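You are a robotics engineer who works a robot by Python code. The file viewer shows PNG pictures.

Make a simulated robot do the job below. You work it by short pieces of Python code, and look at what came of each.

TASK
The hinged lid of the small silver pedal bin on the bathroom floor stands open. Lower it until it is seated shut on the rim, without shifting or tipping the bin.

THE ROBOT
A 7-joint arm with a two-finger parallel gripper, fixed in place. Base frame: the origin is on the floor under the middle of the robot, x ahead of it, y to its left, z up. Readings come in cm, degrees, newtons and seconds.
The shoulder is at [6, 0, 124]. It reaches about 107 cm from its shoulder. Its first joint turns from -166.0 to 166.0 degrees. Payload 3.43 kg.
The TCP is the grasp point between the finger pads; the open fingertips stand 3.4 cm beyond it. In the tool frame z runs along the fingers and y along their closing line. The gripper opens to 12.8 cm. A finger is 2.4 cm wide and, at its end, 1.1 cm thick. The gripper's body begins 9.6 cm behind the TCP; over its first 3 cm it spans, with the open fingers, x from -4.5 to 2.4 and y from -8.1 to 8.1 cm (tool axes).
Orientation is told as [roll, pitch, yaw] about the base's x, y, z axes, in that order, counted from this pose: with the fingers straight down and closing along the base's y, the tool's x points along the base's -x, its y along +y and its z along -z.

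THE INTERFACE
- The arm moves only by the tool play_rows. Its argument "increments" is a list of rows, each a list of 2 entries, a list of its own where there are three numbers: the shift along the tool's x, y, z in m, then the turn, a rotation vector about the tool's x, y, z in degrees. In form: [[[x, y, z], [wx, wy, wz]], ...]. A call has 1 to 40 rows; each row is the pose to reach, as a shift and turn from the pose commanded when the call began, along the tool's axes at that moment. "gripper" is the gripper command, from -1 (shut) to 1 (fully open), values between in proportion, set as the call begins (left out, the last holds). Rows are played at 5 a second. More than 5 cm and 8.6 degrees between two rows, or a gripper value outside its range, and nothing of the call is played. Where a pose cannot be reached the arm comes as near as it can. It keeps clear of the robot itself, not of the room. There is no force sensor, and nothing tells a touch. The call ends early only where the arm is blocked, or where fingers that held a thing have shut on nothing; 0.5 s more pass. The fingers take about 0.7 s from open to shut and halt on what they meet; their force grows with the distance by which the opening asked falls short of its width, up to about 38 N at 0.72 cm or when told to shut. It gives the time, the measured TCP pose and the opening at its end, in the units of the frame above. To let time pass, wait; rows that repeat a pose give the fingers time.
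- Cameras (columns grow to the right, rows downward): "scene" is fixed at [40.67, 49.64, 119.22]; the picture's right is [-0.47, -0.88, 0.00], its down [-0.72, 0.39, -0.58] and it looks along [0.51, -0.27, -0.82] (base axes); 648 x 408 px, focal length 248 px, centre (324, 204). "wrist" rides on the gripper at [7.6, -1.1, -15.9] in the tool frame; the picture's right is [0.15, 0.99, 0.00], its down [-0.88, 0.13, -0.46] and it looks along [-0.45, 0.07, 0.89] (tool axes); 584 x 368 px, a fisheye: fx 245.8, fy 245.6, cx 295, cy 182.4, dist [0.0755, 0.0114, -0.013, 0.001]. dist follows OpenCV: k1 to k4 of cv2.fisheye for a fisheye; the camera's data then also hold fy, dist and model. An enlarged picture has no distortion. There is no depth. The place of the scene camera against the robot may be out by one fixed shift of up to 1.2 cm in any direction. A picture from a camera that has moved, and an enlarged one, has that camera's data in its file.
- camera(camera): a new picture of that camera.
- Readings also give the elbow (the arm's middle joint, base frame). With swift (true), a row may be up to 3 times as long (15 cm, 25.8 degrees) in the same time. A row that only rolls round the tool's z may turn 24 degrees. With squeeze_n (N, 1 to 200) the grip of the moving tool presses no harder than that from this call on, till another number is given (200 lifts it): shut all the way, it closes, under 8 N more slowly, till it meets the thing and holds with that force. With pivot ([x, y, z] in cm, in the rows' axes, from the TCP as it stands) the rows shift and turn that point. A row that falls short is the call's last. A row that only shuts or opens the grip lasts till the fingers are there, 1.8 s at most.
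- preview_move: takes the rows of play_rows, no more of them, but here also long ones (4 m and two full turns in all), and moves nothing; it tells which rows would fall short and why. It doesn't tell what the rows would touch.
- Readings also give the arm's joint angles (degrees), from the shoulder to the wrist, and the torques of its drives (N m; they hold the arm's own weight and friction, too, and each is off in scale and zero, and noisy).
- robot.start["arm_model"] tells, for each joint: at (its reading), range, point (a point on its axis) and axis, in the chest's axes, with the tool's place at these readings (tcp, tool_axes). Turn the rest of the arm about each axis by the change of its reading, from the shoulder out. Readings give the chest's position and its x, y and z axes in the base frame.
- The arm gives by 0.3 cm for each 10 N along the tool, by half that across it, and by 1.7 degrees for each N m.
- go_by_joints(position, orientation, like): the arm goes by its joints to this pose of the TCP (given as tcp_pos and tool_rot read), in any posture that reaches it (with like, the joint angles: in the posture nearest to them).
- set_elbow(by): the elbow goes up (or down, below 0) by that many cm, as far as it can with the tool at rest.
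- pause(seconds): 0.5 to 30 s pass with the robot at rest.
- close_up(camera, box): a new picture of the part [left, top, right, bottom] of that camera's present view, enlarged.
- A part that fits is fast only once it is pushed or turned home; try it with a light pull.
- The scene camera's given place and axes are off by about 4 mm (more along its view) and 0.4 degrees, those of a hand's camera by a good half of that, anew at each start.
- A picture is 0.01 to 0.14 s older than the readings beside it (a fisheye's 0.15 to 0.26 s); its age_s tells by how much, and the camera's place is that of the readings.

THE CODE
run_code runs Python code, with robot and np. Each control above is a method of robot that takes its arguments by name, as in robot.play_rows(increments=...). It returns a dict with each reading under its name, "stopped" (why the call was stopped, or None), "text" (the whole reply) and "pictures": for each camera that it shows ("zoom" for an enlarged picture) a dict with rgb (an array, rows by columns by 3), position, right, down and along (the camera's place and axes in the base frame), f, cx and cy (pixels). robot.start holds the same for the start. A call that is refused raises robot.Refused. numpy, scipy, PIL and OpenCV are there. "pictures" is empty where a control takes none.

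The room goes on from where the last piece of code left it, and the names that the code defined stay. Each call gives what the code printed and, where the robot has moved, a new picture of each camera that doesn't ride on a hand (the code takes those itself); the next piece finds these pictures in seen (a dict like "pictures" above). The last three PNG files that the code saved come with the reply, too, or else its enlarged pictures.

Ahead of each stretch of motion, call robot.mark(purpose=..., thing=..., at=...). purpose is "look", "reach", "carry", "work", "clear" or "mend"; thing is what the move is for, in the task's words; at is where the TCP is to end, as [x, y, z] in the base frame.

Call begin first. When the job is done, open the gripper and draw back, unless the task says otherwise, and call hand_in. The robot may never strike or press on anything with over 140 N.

Request:
begin()

```text
The code runs in /workdir/runs/start0.
clock: 0.0
tcp_pos: [61.16, -6.17, 82.63]
tool_rot: [0.1, 0.0, 0.0]
gripper_width: 12.8
joint angles: [-43.6, 67.9, 92.1, 102.3, -68.0, -92.7, -58.6]
joint torques: [0.14, 24.72, -11.96, 2.81, -0.15, -0.19, 0.07]
elbow: [37.83, 24.78, 107.31]
chest position: [5.96, 0.03, 124.1]
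chest axes: [[1.0, 0.0, 0.0001], [0.0, 1.0, 0.0], [-0.0001, 0.0, 1.0]]
at 0 s; pictures: scene
```

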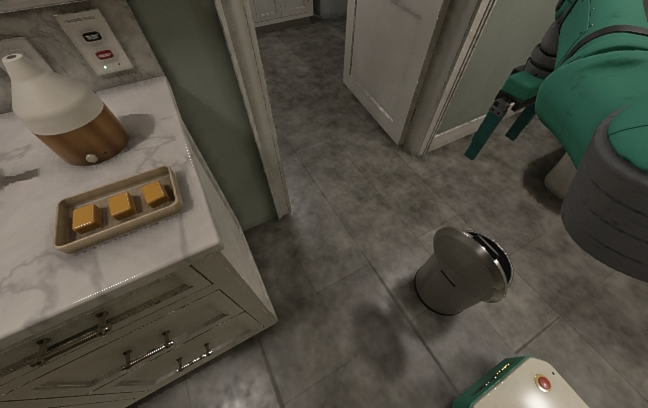

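```python
from PIL import Image
print(robot.start['text'])
print(robot.start['arm_model'])
z=robot.close_up(camera='scene',box=[400,205,540,325])
Image.fromarray(z['pictures']['zoom']['rgb']).save('z1.png')
w=robot.camera(camera='wrist')
Image.fromarray(w['pictures']['wrist']['rgb']).save('w1.png')
for r in (z,w):
    for k,p in r['pictures'].items():
        print(k,{a:(b if a!='rgb' else b.shape) for a,b in p.items()})
```

```text
clock: 0.0
tcp_pos: [61.16, -6.17, 82.63]
tool_rot: [0.1, 0.0, 0.0]
gripper_width: 12.8
joint angles: [-43.6, 67.9, 92.1, 102.3, -68.0, -92.7, -58.6]
joint torques: [0.14, 24.72, -11.96, 2.81, -0.15, -0.19, 0.07]
elbow: [37.83, 24.78, 107.31]
chest position: [5.96, 0.03, 124.1]
chest axes: [[1.0, 0.0, 0.0001], [0.0, 1.0, 0.0], [-0.0001, 0.0, 1.0]]
{'at': [-43.59, 67.89, 92.1, 102.32, -67.95, -92.7, -58.62], 'range': [[-164.0, 164.0], [-84.0, 124.0], [-147.0, 147.0], [2.0, 147.0], [-164.0, 164.0], [-115.0, 115.0], [-172.0, 172.0]], 'point': [[0.01, 0.0, 10.02], [0.01, 0.0, 0.02], [8.75, 8.33, -4.89], [31.92, 24.79, -16.48], [41.58, 16.17, -17.42], [55.22, -6.18, -16.19], [55.22, -6.18, -23.19]], 'axis': [[-0.0001, 0.0, -1.0], [0.6895, -0.7242, -0.0001], [0.671, 0.6388, -0.3764], [-0.2978, -0.2328, -0.9258], [0.5202, -0.8527, 0.0471], [-0.8537, -0.5208, 0.0], [0.0, 0.0, -1.0]], 'slides': [False, False, False, False, False, False, False], 'tcp': [55.22, -6.18, -41.29], 'tool_axes': [[-1.0, -0.0001, 0.0], [-0.0001, 1.0, 0.0], [0.0, 0.0, -1.0]]}
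zoom {'position': array([ 40.67,  49.64, 119.22]), 'right': array([-0.4721, -0.8815,  0.    ]), 'down': array([-0.7191,  0.3851, -0.5785]), 'along': array([ 0.5099, -0.2731, -0.8157]), 'f': 841.6, 'cx': -172.4, 'cy': -3.4, 'age_s': 0.098, 'rgb': (408, 648, 3)}
wrist {'position': array([53.57, -7.17, 98.47]), 'right': array([-0.1463,  0.9892, -0.0012]), 'down': array([0.8803, 0.1307, 0.456 ]), 'along': array([ 0.4513,  0.0656, -0.89  ]), 'f': 245.8, 'cx': 295.0, 'cy': 182.4, 'fy': 245.6, 'dist': array([ 0.0755,  0.0114, -0.013 ,  0.001 ]), 'model': 'fisheye', 'age_s': 0.236, 'rgb': (368, 584, 3)}
at 0 s; pictures: z1.png, w1.png
```

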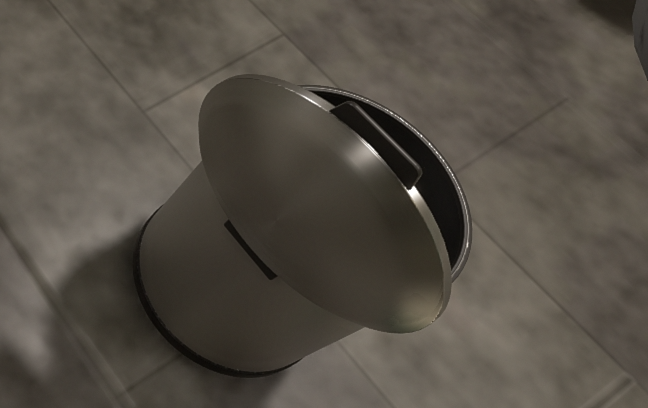

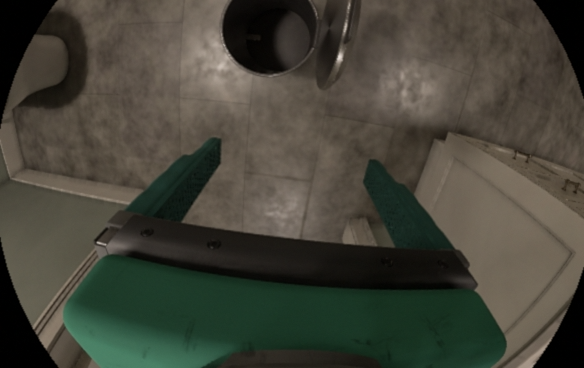

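```python
z2=robot.close_up(camera='wrist',box=[205,0,385,113])
Image.fromarray(z2['pictures']['zoom']['rgb']).resize((1168,736),Image.LANCZOS).save('z2.png')
z3=robot.close_up(camera='scene',box=[410,220,520,320])
Image.fromarray(z3['pictures']['zoom']['rgb']).resize((1296,816),Image.LANCZOS).save('z3.png')
for r in (z2,z3):
    for k,p in r['pictures'].items():
        print(k,{a:(b if a!='rgb' else b.shape) for a,b in p.items()})
```

```text
zoom {'position': array([53.57, -7.17, 98.47]), 'right': array([-0.1463,  0.9892, -0.0012]), 'down': array([0.8803, 0.1307, 0.456 ]), 'along': array([ 0.4513,  0.0656, -0.89  ]), 'f': 654.7, 'cx': 291.8, 'cy': 682.4, 'age_s': 0.236, 'rgb': (584, 584, 3)}
zoom {'position': array([ 40.67,  49.64, 119.22]), 'right': array([-0.4721, -0.8815,  0.    ]), 'down': array([-0.7191,  0.3851, -0.5785]), 'along': array([ 0.5099, -0.2731, -0.8157]), 'f': 1009.9, 'cx': -251.3, 'cy': -65.3, 'age_s': 0.098, 'rgb': (408, 648, 3)}
at 0 s; pictures: z2.png, z3.png
```

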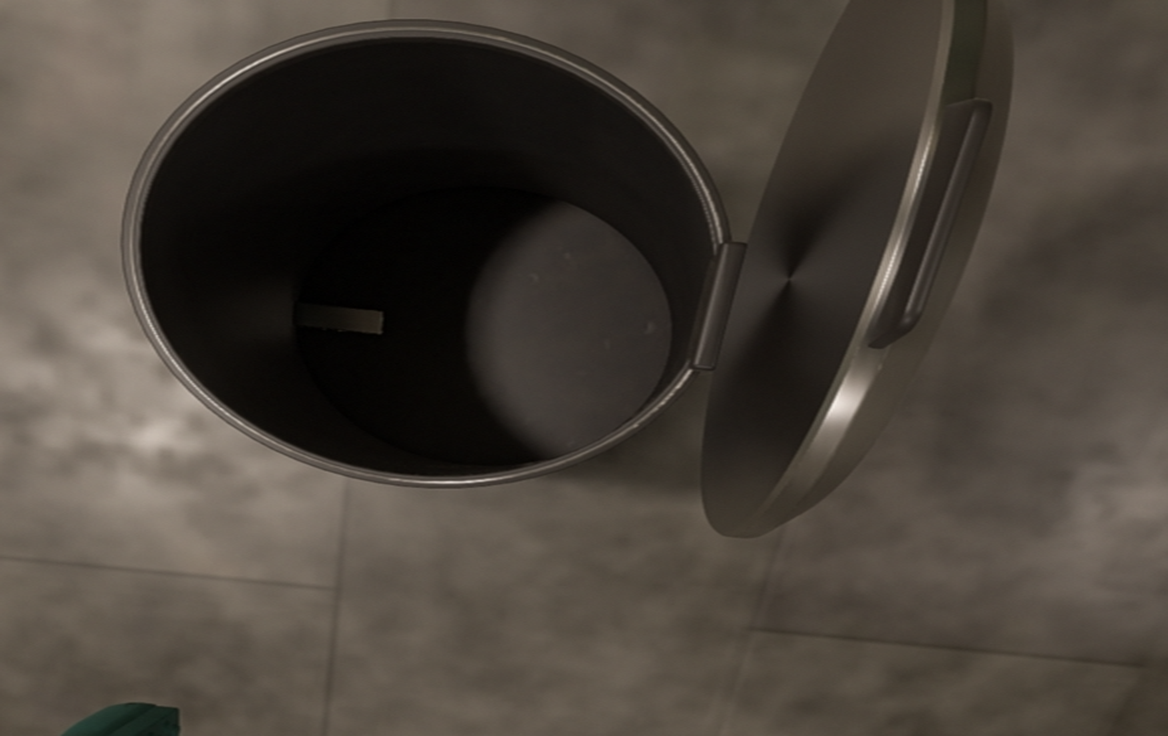

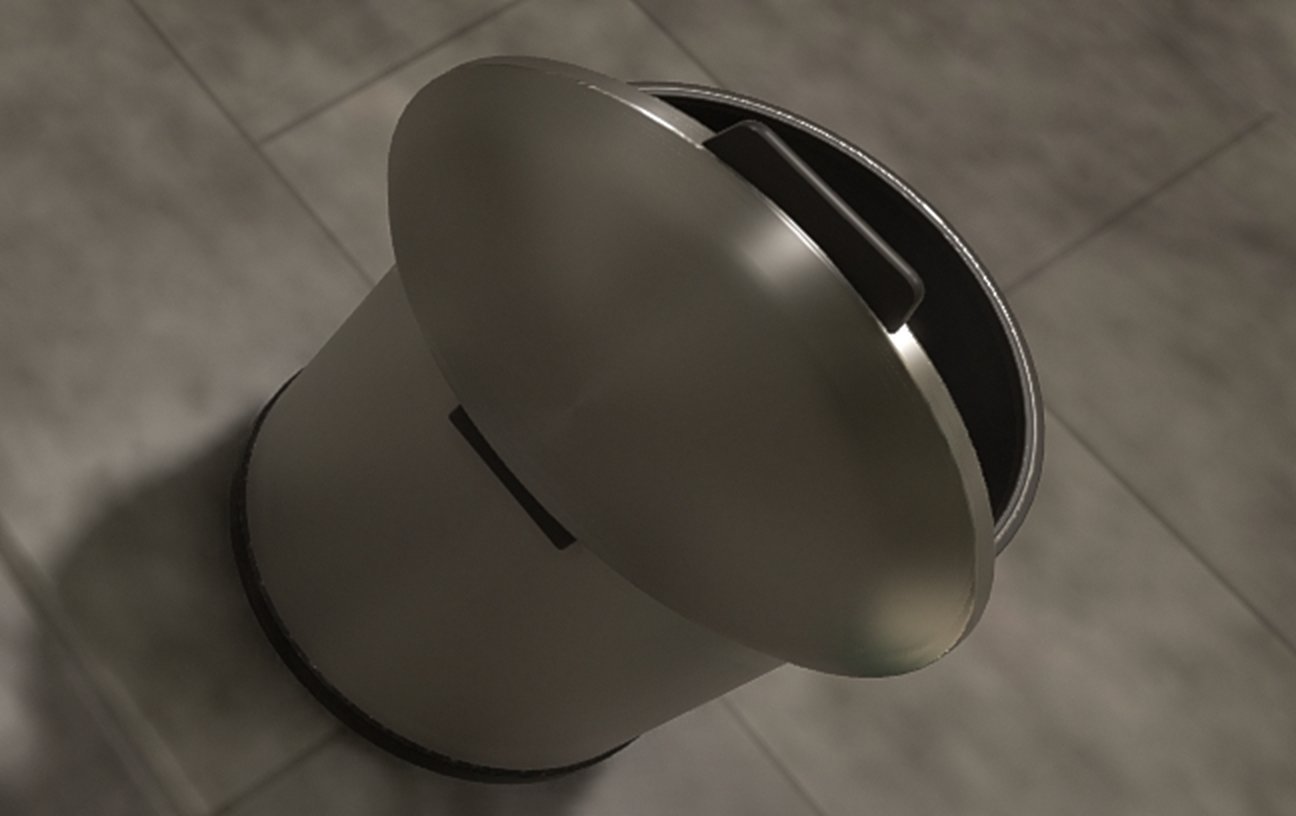

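```python
W=z2['pictures']['zoom']; S=z3['pictures']['zoom']
Image.fromarray(W['rgb']).resize((1168,1168),Image.LANCZOS).save('z2.png')
def ray(p,u,v):
    d=p['right']*(u-p['cx'])/p['f']+p['down']*(v-p['cy'])/p['f']+p['along']
    return np.array(p['position'],float),d/np.linalg.norm(d)
def proj(p,X):
    d=np.asarray(X,float)-p['position']
    z=d@p['along']
    return np.stack([p['cx']+p['f']*(d@p['right'])/z,p['cy']+p['f']*(d@p['down'])/z],-1)
def tri(rs):
    A=np.zeros((3,3));b=np.zeros(3)
    for o,d in rs:
        M=np.eye(3)-np.outer(d,d);A+=M;b+=M@o
    X=np.linalg.solve(A,b)
    return X,[np.linalg.norm(np.cross(X-o,d)) for o,d in rs]
def onz(r,z):
    o,d=r;return o+d*(z-o[2])/d[2]
sy=584/736
for n,a,b in [('tab +x',(908,324),(752,124)),('tab -x',(984,105),(921,290)),('hinge+x',(712,369),(450,415)),('hinge-x',(746,243),(562,549))]:
    print(n,tri([ray(W,a[0]/2,a[1]*sy),ray(S,b[0]/2,b[1]/2)]))
for b in [(231,510),(260,630),(350,735),(500,782),(600,762),(270,400)]:
    print(onz(ray(S,b[0]/2,b[1]/2),0))
```

```text
tab +x (array([48.76804528, -0.19832693, 61.87354295]), [np.float64(0.03560707894227478), np.float64(0.03560707894227163)])
tab -x (array([42.37548087, -0.22254442, 61.8724993 ]), [np.float64(0.02869524961936604), np.float64(0.028695249619372587)])
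hinge+x (array([48.79721152, -2.34675441, 32.88177663]), [np.float64(0.13857864313560148), np.float64(0.13857864313560134)])
hinge-x (array([41.97001431, -2.27440541, 33.18771163]), [np.float64(0.3465857360241044), np.float64(0.34658573602409726)])
[53.83812442 -6.57392377  0.        ]
[47.69022684 -3.52534506  0.        ]
[40.9436238  -4.18084108  0.        ]
[35.20727658 -9.76241431  0.        ]
[ 33.3694277  -15.36093994   0.        ]
[ 57.96874395 -13.08507084   0.        ]
at 0 s; pictures: z2.png
```

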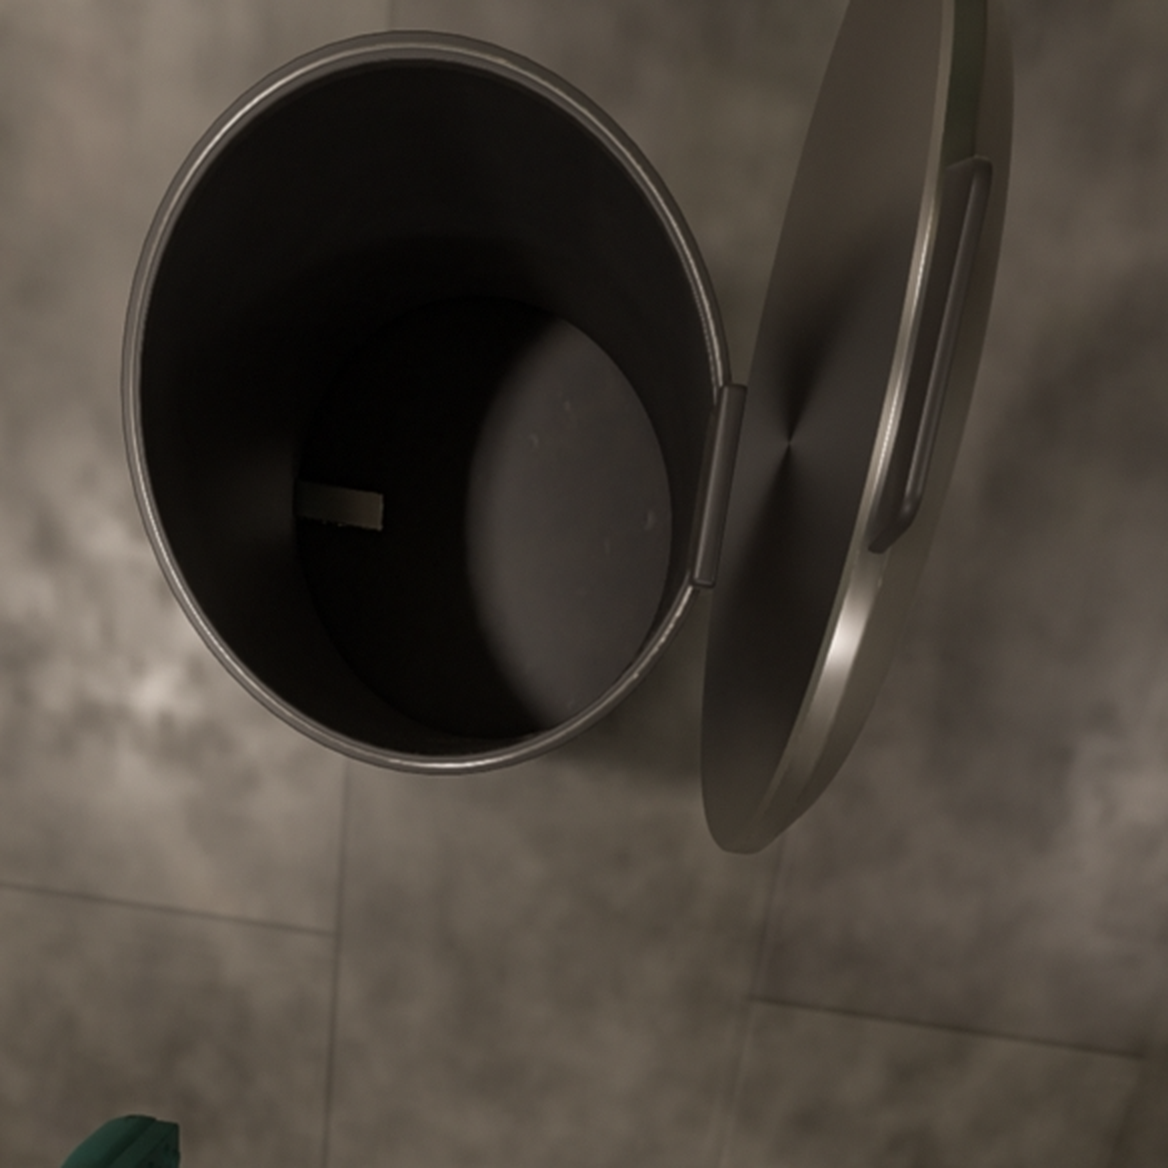

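```python
from scipy.optimize import least_squares
wr=np.array([(122,380),(410,31),(438,774),(726,370),(135,270),(200,135),(300,54),(550,68),(650,170),(700,270),(131,490),(180,610),(280,723),(560,746),(650,672),(690,608)])/2
sr=np.array([(660,82),(760,101),(860,148),(940,215),(1005,300),(1043,420),(1034,485),(1010,535)])/2
def res(q):
    r=[]
    for P,pts in((W,wr),(S,sr)):
        for u,v in pts:
            X=onz(ray(P,u,v),q[2]);r.append(np.hypot(X[0]-q[0],X[1]-q[1])-q[3])
    return r
f=least_squares(res,[45,-15,33,12]);print(f.x,np.round(f.fun,2))
# base circle
pts=np.array([onz(ray(S,b[0]/2,b[1]/2),0) for b in [(231,510),(260,630),(350,735),(500,782),(600,762),(270,400)]])
g=least_squares(lambda q:np.hypot(pts[:,0]-q[0],pts[:,1]-q[1])-q[2],[45,-15,12]);print(g.x,g.fun)
# lid's underside circle
wl=np.array([(848,0),(800,155),(765,310),(712,600),(701,730),(710,830),(770,795),(808,690),(850,540),(890,370),(925,200),(941,50)])/2
sl=np.array([(520,56),(620,79),(700,124),(920,345),(970,440),(993,540),(990,600)])/2
def res2(q):
    c=q[:3];n=np.array([q[3],1,q[4]]);n/=np.linalg.norm(n);r=[]
    for P,pts in((W,wl),(S,sl)):
        for u,v in pts:
            e1=np.cross(n,[0,0,1]);e1/=np.linalg.norm(e1);e2=np.cross(n,e1)
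            t=np.linspace(0,2*np.pi,8000)[:,None]
            uv=proj(P,c+q[5]*(np.cos(t)*e1+np.sin(t)*e2))
            r.append(np.min(np.linalg.norm(uv-[u,v],axis=1)))
    return r
h=least_squares(res2,[45.5,-1.5,47,0,-0.06,12.7],diff_step=1e-4);print(h.x,np.round(h.fun,2))
print(proj(W,h.x[:3])*2)
```

```text
[ 45.75841719 -14.67790435  35.86861195  11.99147228] [-0.12  0.01 -0.05 -0.05 -0.05  0.02  0.04  0.12 -0.06 -0.13  0.02  0.
  0.07  0.02  0.06  0.04  0.   -0.03  0.04 -0.04  0.01  0.05 -0.01  0.03]
[ 45.8057375  -15.7792913   12.37998837] [-0.16286796  0.01801545  0.19634643 -0.19269241  0.06335601  0.07784249]
[ 4.55978810e+01 -1.74642269e+00  4.77420614e+01 -3.38561376e-03
 -6.26954051e-02  1.22860244e+01] [0.38 0.6  0.66 0.6  0.37 1.64 0.79 0.33 1.15 0.83 1.31 0.08 0.48 0.92
 0.23 0.25 0.21 0.99 0.79]
[789.58141289 444.88132212]
at 0 s; pictures: none, as the robot has not moved
```

```python
from scipy.spatial.transform import Rotation as Rot, Slerp
SC=robot.start['pictures']['scene']
print('cabinet foot',onz(ray(SC,277,322),0),onz(ray(SC,130,398),0),'counter',onz(ray(SC,222,243),85),'toilet',onz(ray(SC,545,180),0),'base',onz(ray(SC,505,360),25))
R0=np.diag([-1.,1,-1])
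def Rof(rpy): return Rot.from_euler('xyz',rpy,degrees=True).as_matrix()@R0
def rpyof(R): return Rot.from_matrix(R@R0.T).as_euler('xyz',degrees=True)
def Rx(a): return Rot.from_euler('x',a,degrees=True).as_matrix()
def rows_of(poses,p0,Rc):
    return [[(Rc.T@(np.array(p)-p0)/100).tolist(),Rot.from_matrix(Rc.T@R).as_rotvec(degrees=True).tolist()] for p,R in poses]
cur_p=np.array(robot.start['tcp_pos'],float);cur_R=Rof([0,0,0])
H=np.array([45.6,-2.5,35.8])
def lidpose(th,r,n,yaw,lean=0):
    # lid angle th; closed: radial=-y, normal=+z
    M=Rx(-th)
    return H+M@np.array([0,-r,n]), M@Rx(lean)@Rof([0,0,yaw])
print(lidpose(94,25.5,2.5,90))
for yaw in (90,-90):
  for lean in (0,10):
    pre=lidpose(94,25.5,8,yaw,lean)
    sl_=Slerp([0,1],Rot.from_matrix([cur_R,pre[1]]))
    poses=[(cur_p+(pre[0]-cur_p)*t,sl_(t).as_matrix()) for t in np.linspace(0,1,17)[1:]]
    poses+=[lidpose(th,25.5,2.5,yaw,lean) for th in np.linspace(94,0,16)]
    r=robot.preview_move(increments=rows_of(poses,cur_p,cur_R))
    print(yaw,lean,r['text'])
```

```text
cabinet foot [68.70885113 58.14852562  0.        ] [7.03814664e+01 1.17247261e+02 1.42108547e-14] counter [62.97685741 55.33293152 85.        ] toilet [ 6.54805608e+01 -1.22622514e+02 -1.42108547e-14] base [17.63216594 -4.24377365 25.        ]
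(array([45.6       ,  1.77270021, 61.0634921 ]), array([[-2.22044605e-16, -1.00000000e+00,  0.00000000e+00],
       [ 6.97564737e-02, -1.54890487e-17, -9.97564050e-01],
       [ 9.97564050e-01, -2.21503715e-16,  6.97564737e-02]]))
90 0 would fall short: row 16 (row 16: the arm is stretched; short by 0.3 cm and 1.0 degrees; another posture of the arm reaches the last pose)
90 10 every row is in reach
-90 0 every row is in reach
-90 10 every row is in reach
at 0 s; pictures: scene
```

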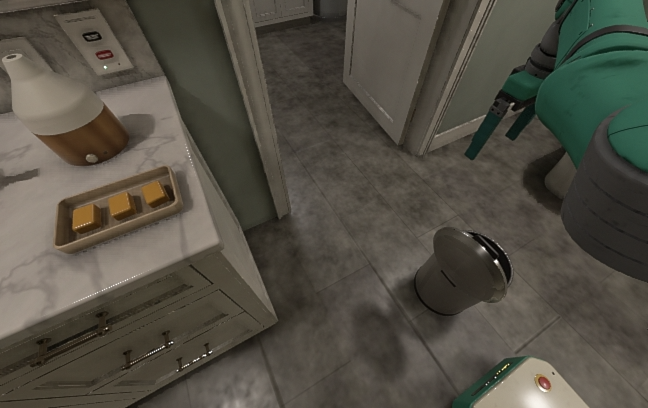

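```python
am=robot.start['arm_model'];CH=np.array([5.96,0.03,124.1])
def fk(q):
    Rr=np.eye(3);t=np.zeros(3);P=[];A=[]
    for i in range(7):
        p=np.array(am['point'][i]);a=np.array(am['axis'][i]);a/=np.linalg.norm(a)
        P.append(Rr@p+t+CH);A.append(Rr@a)
        Ri=Rot.from_rotvec(a*np.radians(q[i]-am['at'][i])).as_matrix()
        t=Rr@(p-Ri@p)+t;Rr=Rr@Ri
    return Rr@np.array(am['tcp'])+t+CH,Rr@np.array(am['tool_axes']).T,np.array(P),np.array(A)
def ik(q,p,R):
    q=np.array(q,float)
    for _ in range(60):
        x,Rq,P,A=fk(q)
        e=np.r_[(p-x)/100,Rot.from_matrix(R@Rq.T).as_rotvec()*0.3]
        J=np.vstack([np.cross(A,(x-P)/100).T,A.T*0.3])
        q+=np.degrees(J.T@np.linalg.solve(J@J.T+1e-4*np.eye(6),e))*0.7
        q=np.clip(q,*np.array(am['range']).T)
    return q,np.linalg.norm(e)
np.set_printoptions(precision=2,suppress=True,linewidth=150)
for yaw in (90,-90):
  for lean in (10,18):
    print(yaw,lean)
    pre=lidpose(94,25.5,8,yaw,lean)
    sl_=Slerp([0,1],Rot.from_matrix([cur_R,pre[1]]))
    poses=[(cur_p+(pre[0]-cur_p)*t,sl_(t).as_matrix()) for t in np.linspace(0,1,17)[1:]]
    poses+=[lidpose(th,25.5,2.5,yaw,lean) for th in np.linspace(94,0,16)]
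    q=am['at']
    for i,(p,R) in enumerate(poses):
        q,e=ik(q,p,R)
        if i%4==3: print(i,q.round(0),round(e,4),fk(q)[2][3].round(0),fk(q)[2][5].round(0))
```

```text
90 10
3 [-53.  58.  90.  94. -80. -91. -59.] 0.0 [ 31.  27. 101.] [ 63.   5. 100.]
7 [-63.  48.  88.  82. -92. -91. -57.] 0.0 [24. 27. 95.] [61. 17. 89.]
11 [ -70.   39.   86.   66. -104.  -95.  -55.] 0.0 [19. 24. 90.] [55. 26. 76.]
15 [ -71.   32.   81.   42. -116. -100.  -53.] 0.0 [18. 21. 88.] [46. 32. 63.]
19 [-93.  24. 102.  81. -91. -81. -80.] 0.0 [ 9. 17. 84.] [46. 16. 72.]
23 [ -86.   22.  112.   93.  -58.  -70. -107.] 0.0 [11. 15. 83.] [46. -1. 76.]
27 [ -49.   13.   89.   83.  -25.  -74. -126.] 0.0 [15.  5. 82.] [ 46. -18.  73.]
31 [  10.   30.   72.   41.  -29.  -65. -151.] 0.0 [28. -8. 87.] [ 46. -32.  63.]
90 18
3 [-54.  58.  90.  95. -79. -90. -61.] 0.0 [ 31.  27. 101.] [ 62.   4. 101.]
7 [-64.  48.  90.  86. -89. -90. -61.] 0.0 [24. 27. 95.] [60. 15. 91.]
11 [-73.  39.  89.  73. -98. -91. -61.] 0.0 [18. 25. 90.] [55. 25. 79.]
15 [ -79.   32.   86.   55. -108.  -95.  -60.] 0.0 [14. 22. 87.] [46. 32. 67.]
19 [-95.  26. 106.  87. -83. -78. -87.] 0.0 [ 8. 18. 85.] [46. 15. 75.]
23 [ -83.   22.  112.   97.  -49.  -73. -115.] 0.0 [12. 14. 83.] [46. -4. 78.]
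27 [ -38.   16.   85.   81.  -21.  -78. -134.] 0.0 [18.  4. 82.] [ 46. -21.  74.]
31 [  25.   35.   68.   25.  -34.  -65. -152.] 0.0 [ 28. -14.  89.] [ 46. -36.  62.]
-90 10
3 [-67.  60. 103. 114. -59. -69. -32.] 0.0 [ 24.  32. 101.] [ 52.   5. 100.]
7 [-85.  56. 115. 107. -81. -44.  20.] 0.0 [12. 35. 98.] [46. 17. 89.]
11 [ -93.   43.  111.   85. -114.  -62.   84.] 0.0 [ 8. 29. 91.] [44. 26. 76.]
15 [ -71.   37.   95.   42. -129.  -95.  130.] 0.0 [18. 23. 89.] [46. 32. 63.]
19 [ -85.   37.  113.   81. -108.  -66.  103.] 0.0 [12. 25. 89.] [46. 16. 72.]
23 [-69.  41. 120.  93. -73. -49.  62.] 0.0 [19. 24. 90.] [46. -1. 76.]
27 [-41.  34. 109.  83. -42. -60.  32.] 0.0 [26. 12. 87.] [ 46. -18.  73.]
31 [  9.  35.  89.  41. -42. -62.  23.] 0.0 [30. -8. 89.] [ 46. -32.  63.]
-90 18
3 [-65.  60. 103. 113. -59. -71. -32.] 0.0 [ 25.  32. 102.] [ 52.   4. 101.]
7 [-83.  57. 114. 108. -76. -47.  15.] 0.0 [14. 35. 99.] [46. 15. 91.]
11 [ -92.   47.  113.   89. -109.  -58.   79.] 0.0 [ 9. 31. 93.] [44. 25. 79.]
15 [ -79.   39.  101.   55. -123.  -87.  123.] 0.0 [15. 26. 90.] [46. 32. 67.]
19 [ -84.   42.  116.   87. -102.  -59.   94.] 0.0 [12. 27. 90.] [46. 15. 75.]
23 [-64.  43. 120.  97. -62. -51.  49.] 0.0 [22. 24. 91.] [46. -4. 78.]
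27 [-33.  36. 107.  81. -39. -67.  25.] 0.0 [29. 10. 88.] [ 46. -21.  74.]
31 [ 24.  38.  85.  25. -48. -63.  24.] 0.0 [ 29. -15.  90.] [ 46. -36.  62.]
at 0 s; pictures: none, as the robot has not moved
```

```python
def play(poses,**kw):
    global cur_p,cur_R
    r=robot.play_rows(increments=rows_of(poses,cur_p,cur_R),**kw)
    cur_p,cur_R=np.array(poses[-1][0],float),poses[-1][1]
    print(r['text']);print('aim',cur_p,rpyof(cur_R),'stopped',r['stopped'])
    return r
pre=lidpose(94,26.4,7.5,90,10)
sl_=Slerp([0,1],Rot.from_matrix([cur_R,pre[1]]))
c1=np.array([50,11,70.])
ts=np.linspace(0,1,23)[1:]; ts=0.4*ts+0.6*(ts*ts*(3-2*ts))
poses=[((1-t)**2*cur_p+2*t*(1-t)*c1+t*t*pre[0],sl_(t).as_matrix()) for t in ts]
lidpts=np.array([H+Rx(-94)@np.array([a*np.cos(b),-12+a*np.sin(b),n]) for a,n in((12.3,0),(12.3,1.2),(8,2.6),(4,3.2)) for b in np.linspace(0,6.28,60)]+[H+Rx(-94)@np.array([x,-26.2,0.5]) for x in np.linspace(-3.6,3.6,9)])
print('clear',min(np.linalg.norm(lidpts-(p+R@np.array([0,s,3.4])),axis=1).min() for p,R in poses for s in(-6,6)))
pv=robot.preview_move(increments=rows_of(poses+[lidpose(th,25.8,2.5,90,10) for th in np.linspace(94,0,16)],cur_p,cur_R));print(pv['text'])
if 'every row' in pv['text']:
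    robot.mark(purpose='reach',thing='lid of the pedal bin',at=pre[0].tolist())
    r=play(poses,gripper=0.65)
    w=robot.camera(camera='wrist');Image.fromarray(w['pictures']['wrist']['rgb']).resize((1168,736),Image.LANCZOS).save('w2.png')
```

```text
clear 4.042723877551597
every row is in reach
clock: 4.9
tcp_pos: [45.64, 6.67, 61.67]
tool_rot: [-0.3, 84.0, 89.7]
gripper_width: 10.59
joint angles: [-74.1, 31.6, 82.5, 47.4, -114.5, -99.4, -56.4]
joint torques: [-0.12, 18.6, -4.65, 5.19, -1.17, -0.86, 0.02]
elbow: [15.87, 21.07, 87.51]
joints allow a turn about the tool's z of: [230.0, -120.0]
chest position: [5.95, 0.03, 124.11]
chest axes: [[1.0, 0.0, 0.0001], [0.0, 1.0, 0.0], [-0.0001, 0.0, 1.0]]
aim [45.6   6.82 61.61] [-0. 84. 90.] stopped None
at 5 s; pictures: scene, w2.png
```

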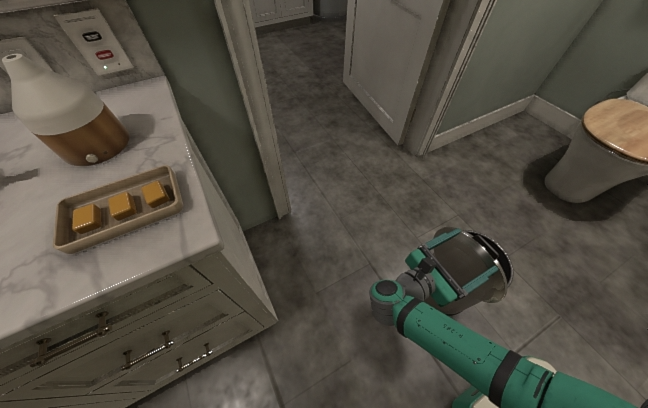

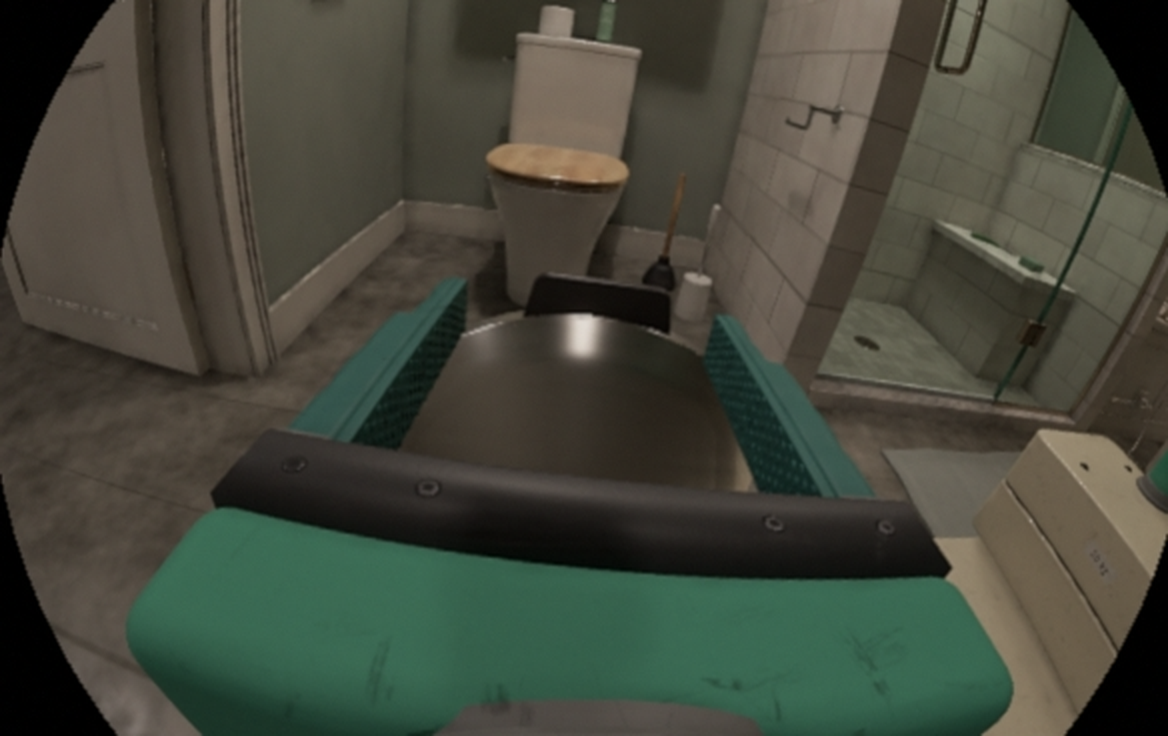

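```python
import cv2
z4=robot.close_up(camera='wrist',box=[210,100,380,220]);W2=z4['pictures']['zoom']
print({a:(b if a!='rgb' else b.shape) for a,b in W2.items()})
def show(P,name,pts=(),k=2,gamma=0.7):
    im=np.array(Image.fromarray(P['rgb']).resize((P['rgb'].shape[1]*k,P['rgb'].shape[0]*k),Image.LANCZOS))
    im=(255*(im/255.)**gamma).astype(np.uint8)
    for X,c in pts:
        for u,v in np.atleast_2d(proj(P,X))*k: cv2.circle(im,(int(round(u)),int(round(v))),2,c,-1)
    Image.fromarray(im).save(name)
mp=np.array(r['tcp_pos']);mR=Rof(r['tool_rot'])
tips=np.array([mp+mR@np.array([a,s*r['gripper_width']/2,3.4]) for a in(-1.2,1.2) for s in(-1,1)])
show(W2,'z4.png',[(lidpts[:120],(255,0,0)),(lidpts[240:],(255,255,0)),(tips,(255,0,255))])
show(W,'z2o.png',[(lidpts[:120],(255,0,0)),(lidpts[240:],(255,255,0)),(H+np.array([[-3.3,0,0],[3.3,0,0]]),(0,255,0))])
show(S,'z3o.png',[(lidpts[:120],(255,0,0)),(lidpts[240:],(255,255,0)),(H+np.array([[-3.3,0,0],[3.3,0,0]]),(0,255,0))])
```

```text
{'position': array([46.69, 21.9 , 70.86]), 'right': array([-0.99, -0.02,  0.15]), 'down': array([-0.13,  0.55, -0.83]), 'along': array([-0.07, -0.84, -0.54]), 'f': 793.5, 'cx': 291.8, 'cy': 370.3, 'age_s': 0.23, 'rgb': (584, 584, 3)}
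at 5 s; pictures: z4.png, z2o.png, z3o.png
```

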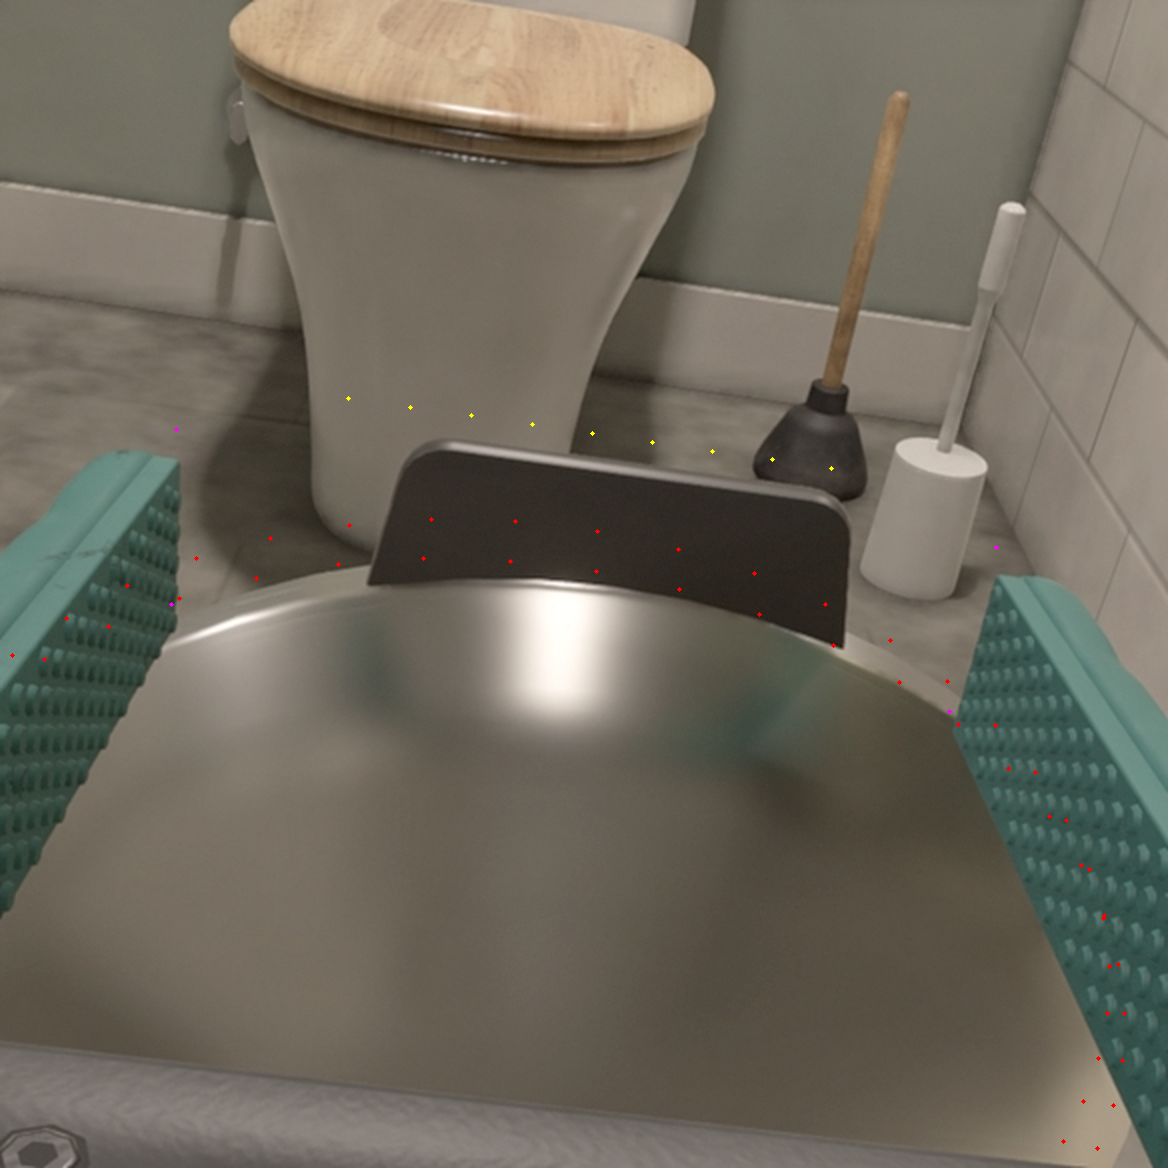

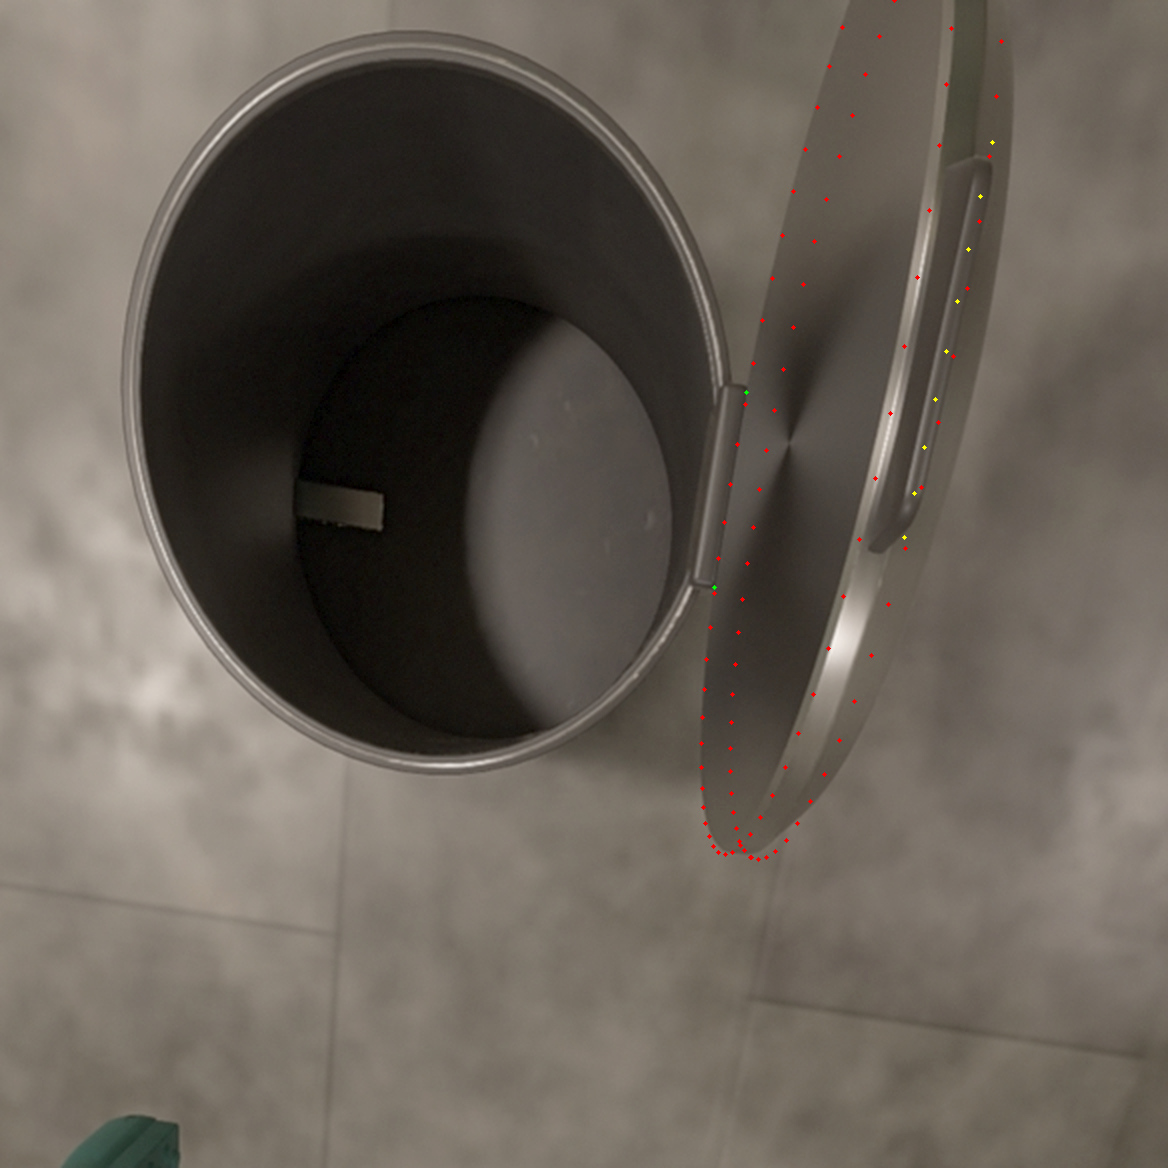

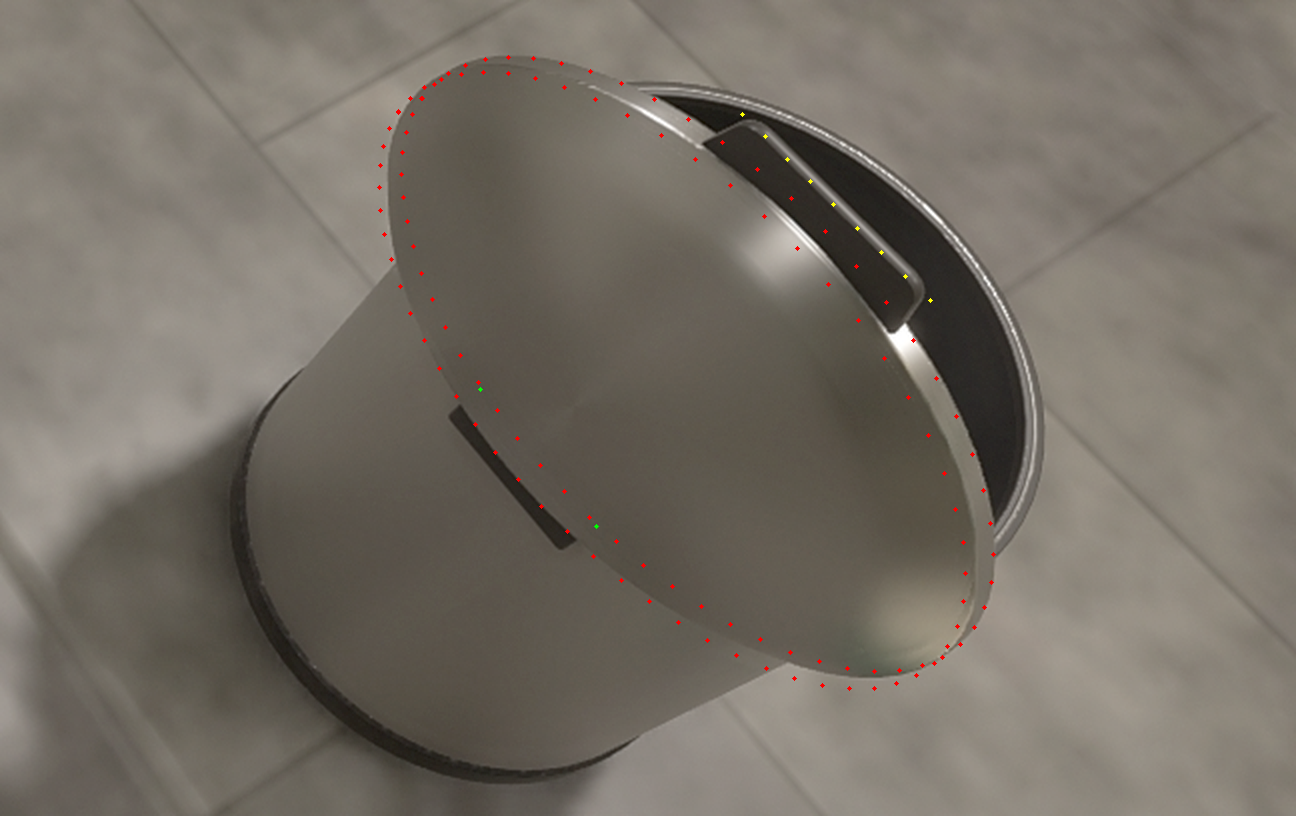

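```python
z5=robot.close_up(camera='scene',box=[415,220,520,290]);S2=z5['pictures']['zoom']
show(S2,'z5.png',[(tips,(255,0,255))])
z6=robot.close_up(camera='scene',box=[260,130,520,290]);S3=z6['pictures']['zoom']
fl=np.array([onz(ray(W,336/2,934/2),0),onz(ray(W,752/2,997/2),0)]);print(fl)
show(S3,'z6.png',[(fl,(255,0,255))])
show(S,'z3o.png',[(fl,(255,0,255))])
```

```text
[[ 71.5  -22.74   0.  ]
 [ 71.48   7.93   0.  ]]
at 5 s; pictures: z5.png, z6.png, z3o.png
```

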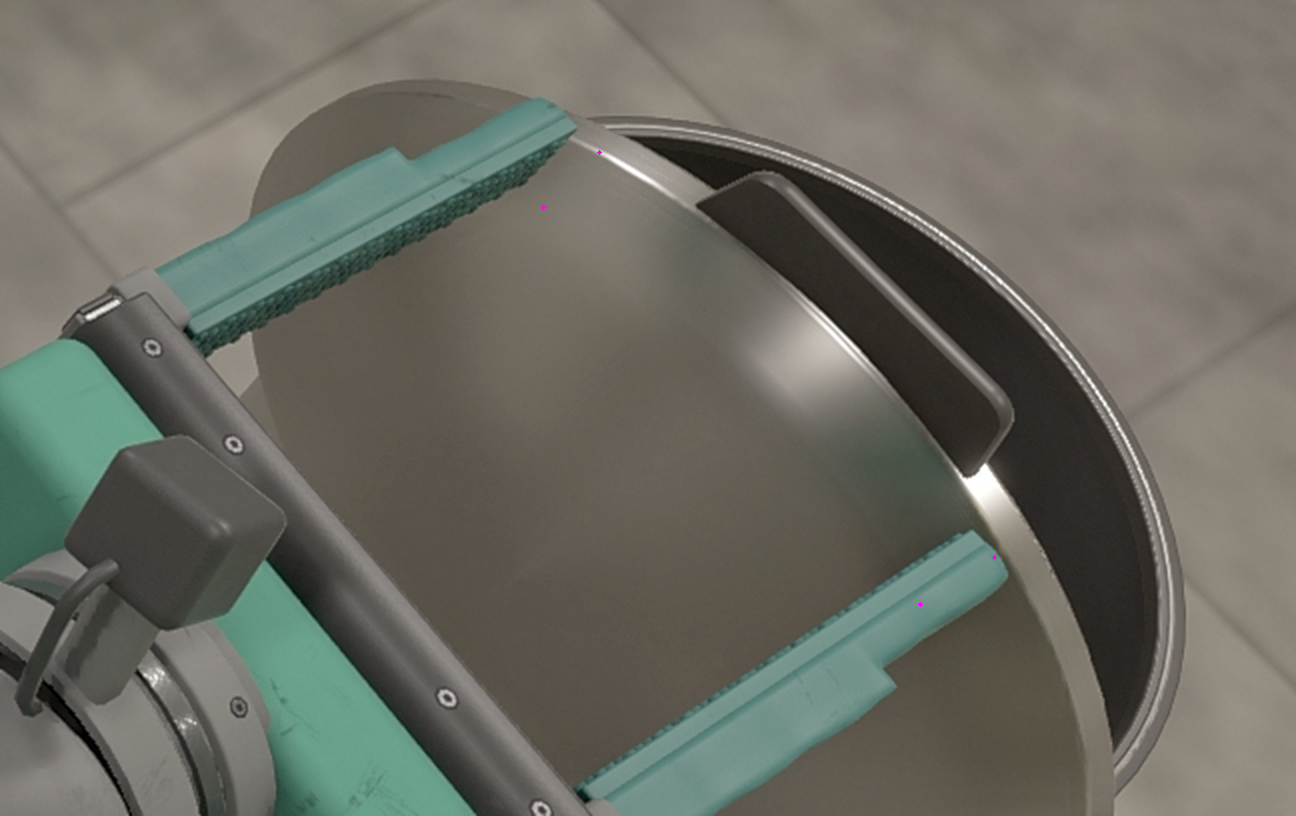

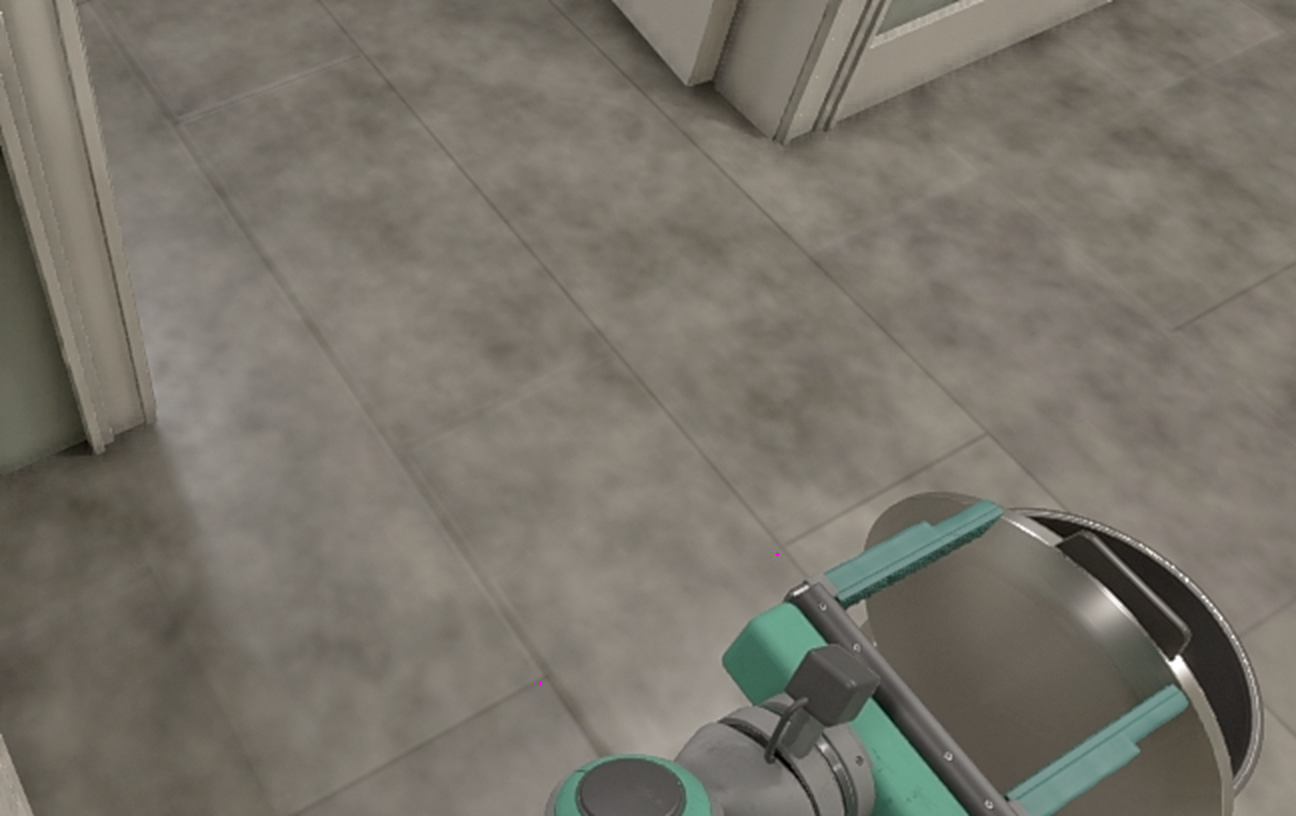

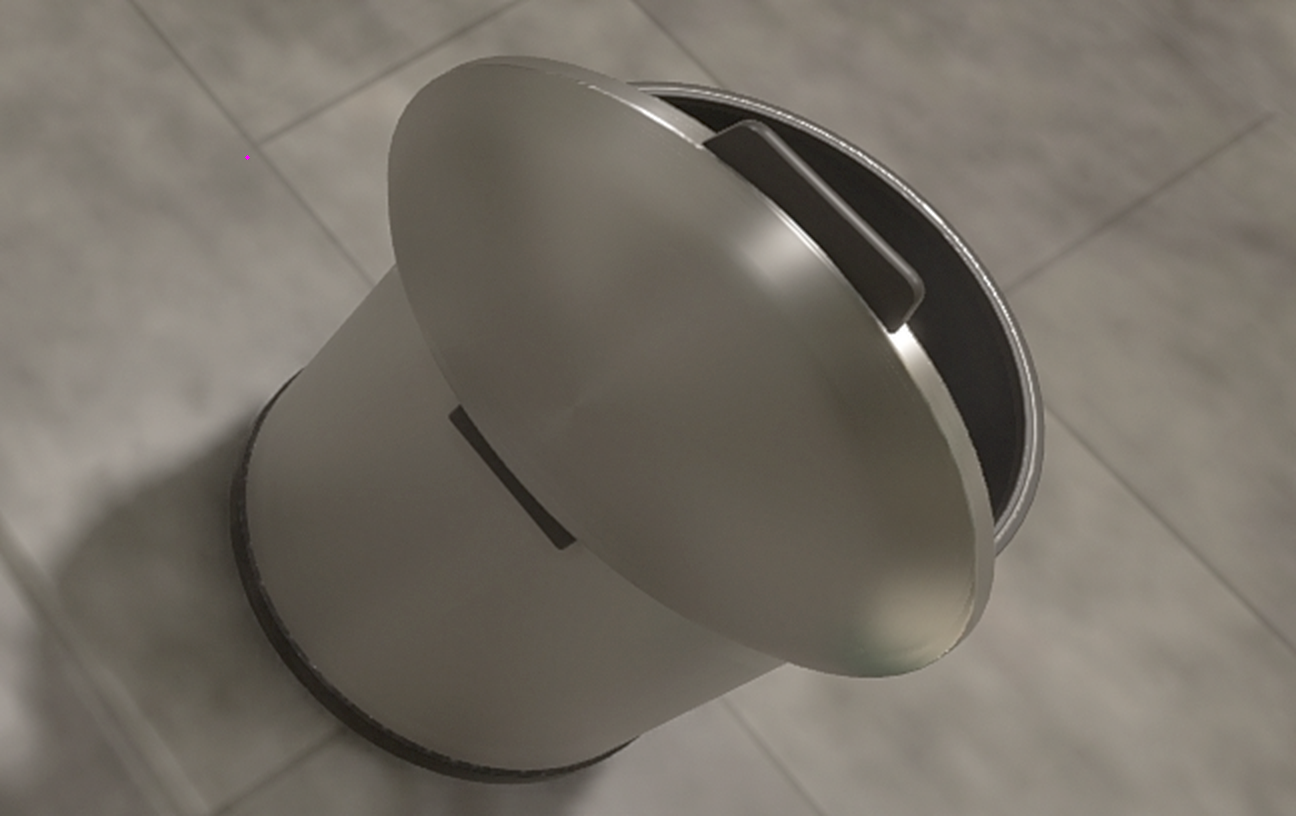

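```python
def adj(P,dt,dr):
    B=np.stack([P['right'],P['down'],P['along']],1);B2=B@Rot.from_rotvec(dr,degrees=True).as_matrix()
    return dict(P,position=P['position']+B@dt,right=B2[:,0],down=B2[:,1],along=B2[:,2])
def curve_d(P,C,pts):
    uv=proj(P,C);out=[]
    for p in pts:
        i=np.argmin(np.linalg.norm(uv[:-1]-p,axis=1));t=uv[i+1]-uv[i];t/=np.linalg.norm(t);d=p-uv[i]
        out.append(t[0]*d[1]-t[1]*d[0])
    return out
tt=np.linspace(0,2*np.pi,3000)[:,None]
w2l=np.array([(200,615),(300,580),(365,566),(850,633),(900,660),(950,695)])/2
gw=r['gripper_width']
def ba(q):
    wt,wrr,st,srr=q[0:3],q[3:6],q[6:9],q[9:12]
    a,b=adj(W,wt,wrr),adj(W2,wt,wrr);s,s2,s3=[adj(P,st,srr) for P in(S,S2,S3)]
    o=list(wt/0.22)+list(wrr/0.22)+list(st/0.7)+list(srr/0.4)
    fw,fg,fz=q[12:15];o+=[(fw-1.2)/0.1,fg/0.12,(fz-3.4)/0.1]
    T=lambda x,sg: mp+mR@np.array([x*fw,sg*(gw/2+fg),fz])
    for P,X,uv in[(b,T(1,-1),(180,461)),(b,T(1,1),(998,577)),(b,T(-1,-1),(176,630)),(b,T(-1,1),(955,735)),(s2,T(1,-1),(578,127)),(s2,T(1,1),(972,530))]:
        o+=list((proj(P,X)-np.array(uv)/2)/1.5)
    for uv,uv2 in[((336,934),(786,545)),((752,997),(546,678))]:
        o+=list((proj(s3,onz(ray(a,uv[0]/2,uv[1]/2),0))-np.array(uv2)/2)/1.0)
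    C=q[15:18]+q[18]*np.c_[np.cos(tt),np.sin(tt),0*tt]
    o+=curve_d(a,C,wr)+curve_d(s,C,sr)
    n=np.array([q[22],1,q[23]]);n/=np.linalg.norm(n);e1=np.cross(n,[0,0,1]);e1/=np.linalg.norm(e1);e2=np.cross(e1,n)
    C=q[19:22]+q[24]*(np.cos(tt)*e1+np.sin(tt)*e2)
    o+=curve_d(a,C,wl)+curve_d(s,C,sl)+list(np.array(curve_d(b,C,w2l))/2)
    for X,u1,u2 in[(q[25:28],(368,584),(696,206)),(q[28:31],(844,648),(968,477))]:
        o+=list((proj(b,X)-np.array(u1)/2)/1.5)+list((proj(s2,X)-np.array(u2)/2)/1.5)
    C=np.array([45.5,q[31],q[32]])+np.linspace(-4,4,200)[:,None]*e1
    o+=curve_d(a,C,np.array([(975,190),(914,490)])/2)+curve_d(b,C,np.array([(450,445),(810,493)])/2)+curve_d(s2,C,np.array([(800,196),(990,390)])/2)
    return np.array(o)
q0=np.r_[np.zeros(12),1.2,0,3.4,f.x,h.x,49,0,59,42,0,59,-0.2,61.5]
B_=least_squares(ba,q0,method='lm');q=B_.x
sd=np.sqrt(np.diag(np.linalg.inv(B_.jac.T@B_.jac)))
np.set_printoptions(precision=3)
for n_,s_ in[('wrist',slice(0,6)),('scene',slice(6,12)),('finger',slice(12,15)),('rim',slice(15,19)),('lid',slice(19,25)),('tab base',slice(25,31)),('tab top',slice(31,33))]: print(n_,q[s_],'+-',sd[s_])
print(B_.fun.round(1))
Wa=adj(W,q[:3],q[3:6]);Sa=adj(S,q[6:9],q[9:12])
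for uv in[(723,384),(747,386),(714,587),(692,583)]: print('hinge block top',onz(ray(Wa,uv[0]/2,uv[1]/2),q[17]+0.2))
pts=np.array([onz(ray(Sa,b[0]/2,b[1]/2),0.2) for b in [(231,510),(260,630),(350,735),(500,782),(600,762),(270,400)]])
g=least_squares(lambda q:np.hypot(pts[:,0]-q[0],pts[:,1]-q[1])-q[2],[45,-15,12]);print('base',g.x,g.fun)
```

```text
wrist [ 0.014 -0.291 -0.148  0.137 -0.19   0.065] +- [0.07  0.06  0.139 0.133 0.171 0.125]
scene [ 0.432  0.052 -0.623 -0.322 -0.283  0.118] +- [0.31  0.269 0.31  0.172 0.183 0.236]
finger [1.172 0.036 3.379] +- [0.021 0.034 0.08 ]
rim [ 45.12  -15.02   34.684  12.228] +- [0.107 0.137 0.247 0.057]
lid [44.977 -1.856 47.373 -0.002 -0.065 12.38 ] +- [0.056 0.094 0.123 0.003 0.004 0.097]
tab base [48.806 -0.234 59.257 41.18  -0.384 59.203] +- [0.051 0.198 0.14  0.051 0.156 0.113]
tab top [-0.345 61.747] +- [0.066 0.046]
[ 0.1 -1.3 -0.7  0.6 -0.9  0.3  0.6  0.1 -0.9 -0.8 -0.7  0.3 -0.3  0.3 -0.2  0.1  0.   0.4 -0.1 -0.3 -0.  -0.2 -0.1  0.7  0.  -0.3  0.  -1.2  1.3
  0.2 -1.  -1.6  0.1 -0.6 -0.7 -0.7  0.4  0.8  1.9 -0.9 -1.8  0.3  0.   0.9  0.4  0.9  0.6 -0.1 -0.3  0.3 -0.4  0.1  0.6 -0.5 -0.3 -0.3  0.3 -0.8
  0.8  0.8 -0.6  1.3 -0.1 -1.1 -0.9  1.1 -0.4  0.4 -0.3  0.6  0.1  0.1  1.  -0.7  0.5 -0.3 -0.7 -0.6 -0.3  0.4  0.2  0.  -0.2 -0.3 -0.2 -0.1  0.
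  0.3  0.7 -1.1 -1.   0.6  1.3 -0.6]
hinge block top [41.579 -3.579 34.884]
hinge block top [41.506 -2.63  34.884]
hinge block top [48.41  -2.631 34.884]
hinge block top [48.4   -3.567 34.884]
base [ 45.022 -15.031  12.367] [-0.155  0.016  0.19  -0.189  0.063  0.074]
at 5 s; pictures: none, as the robot has not moved
```

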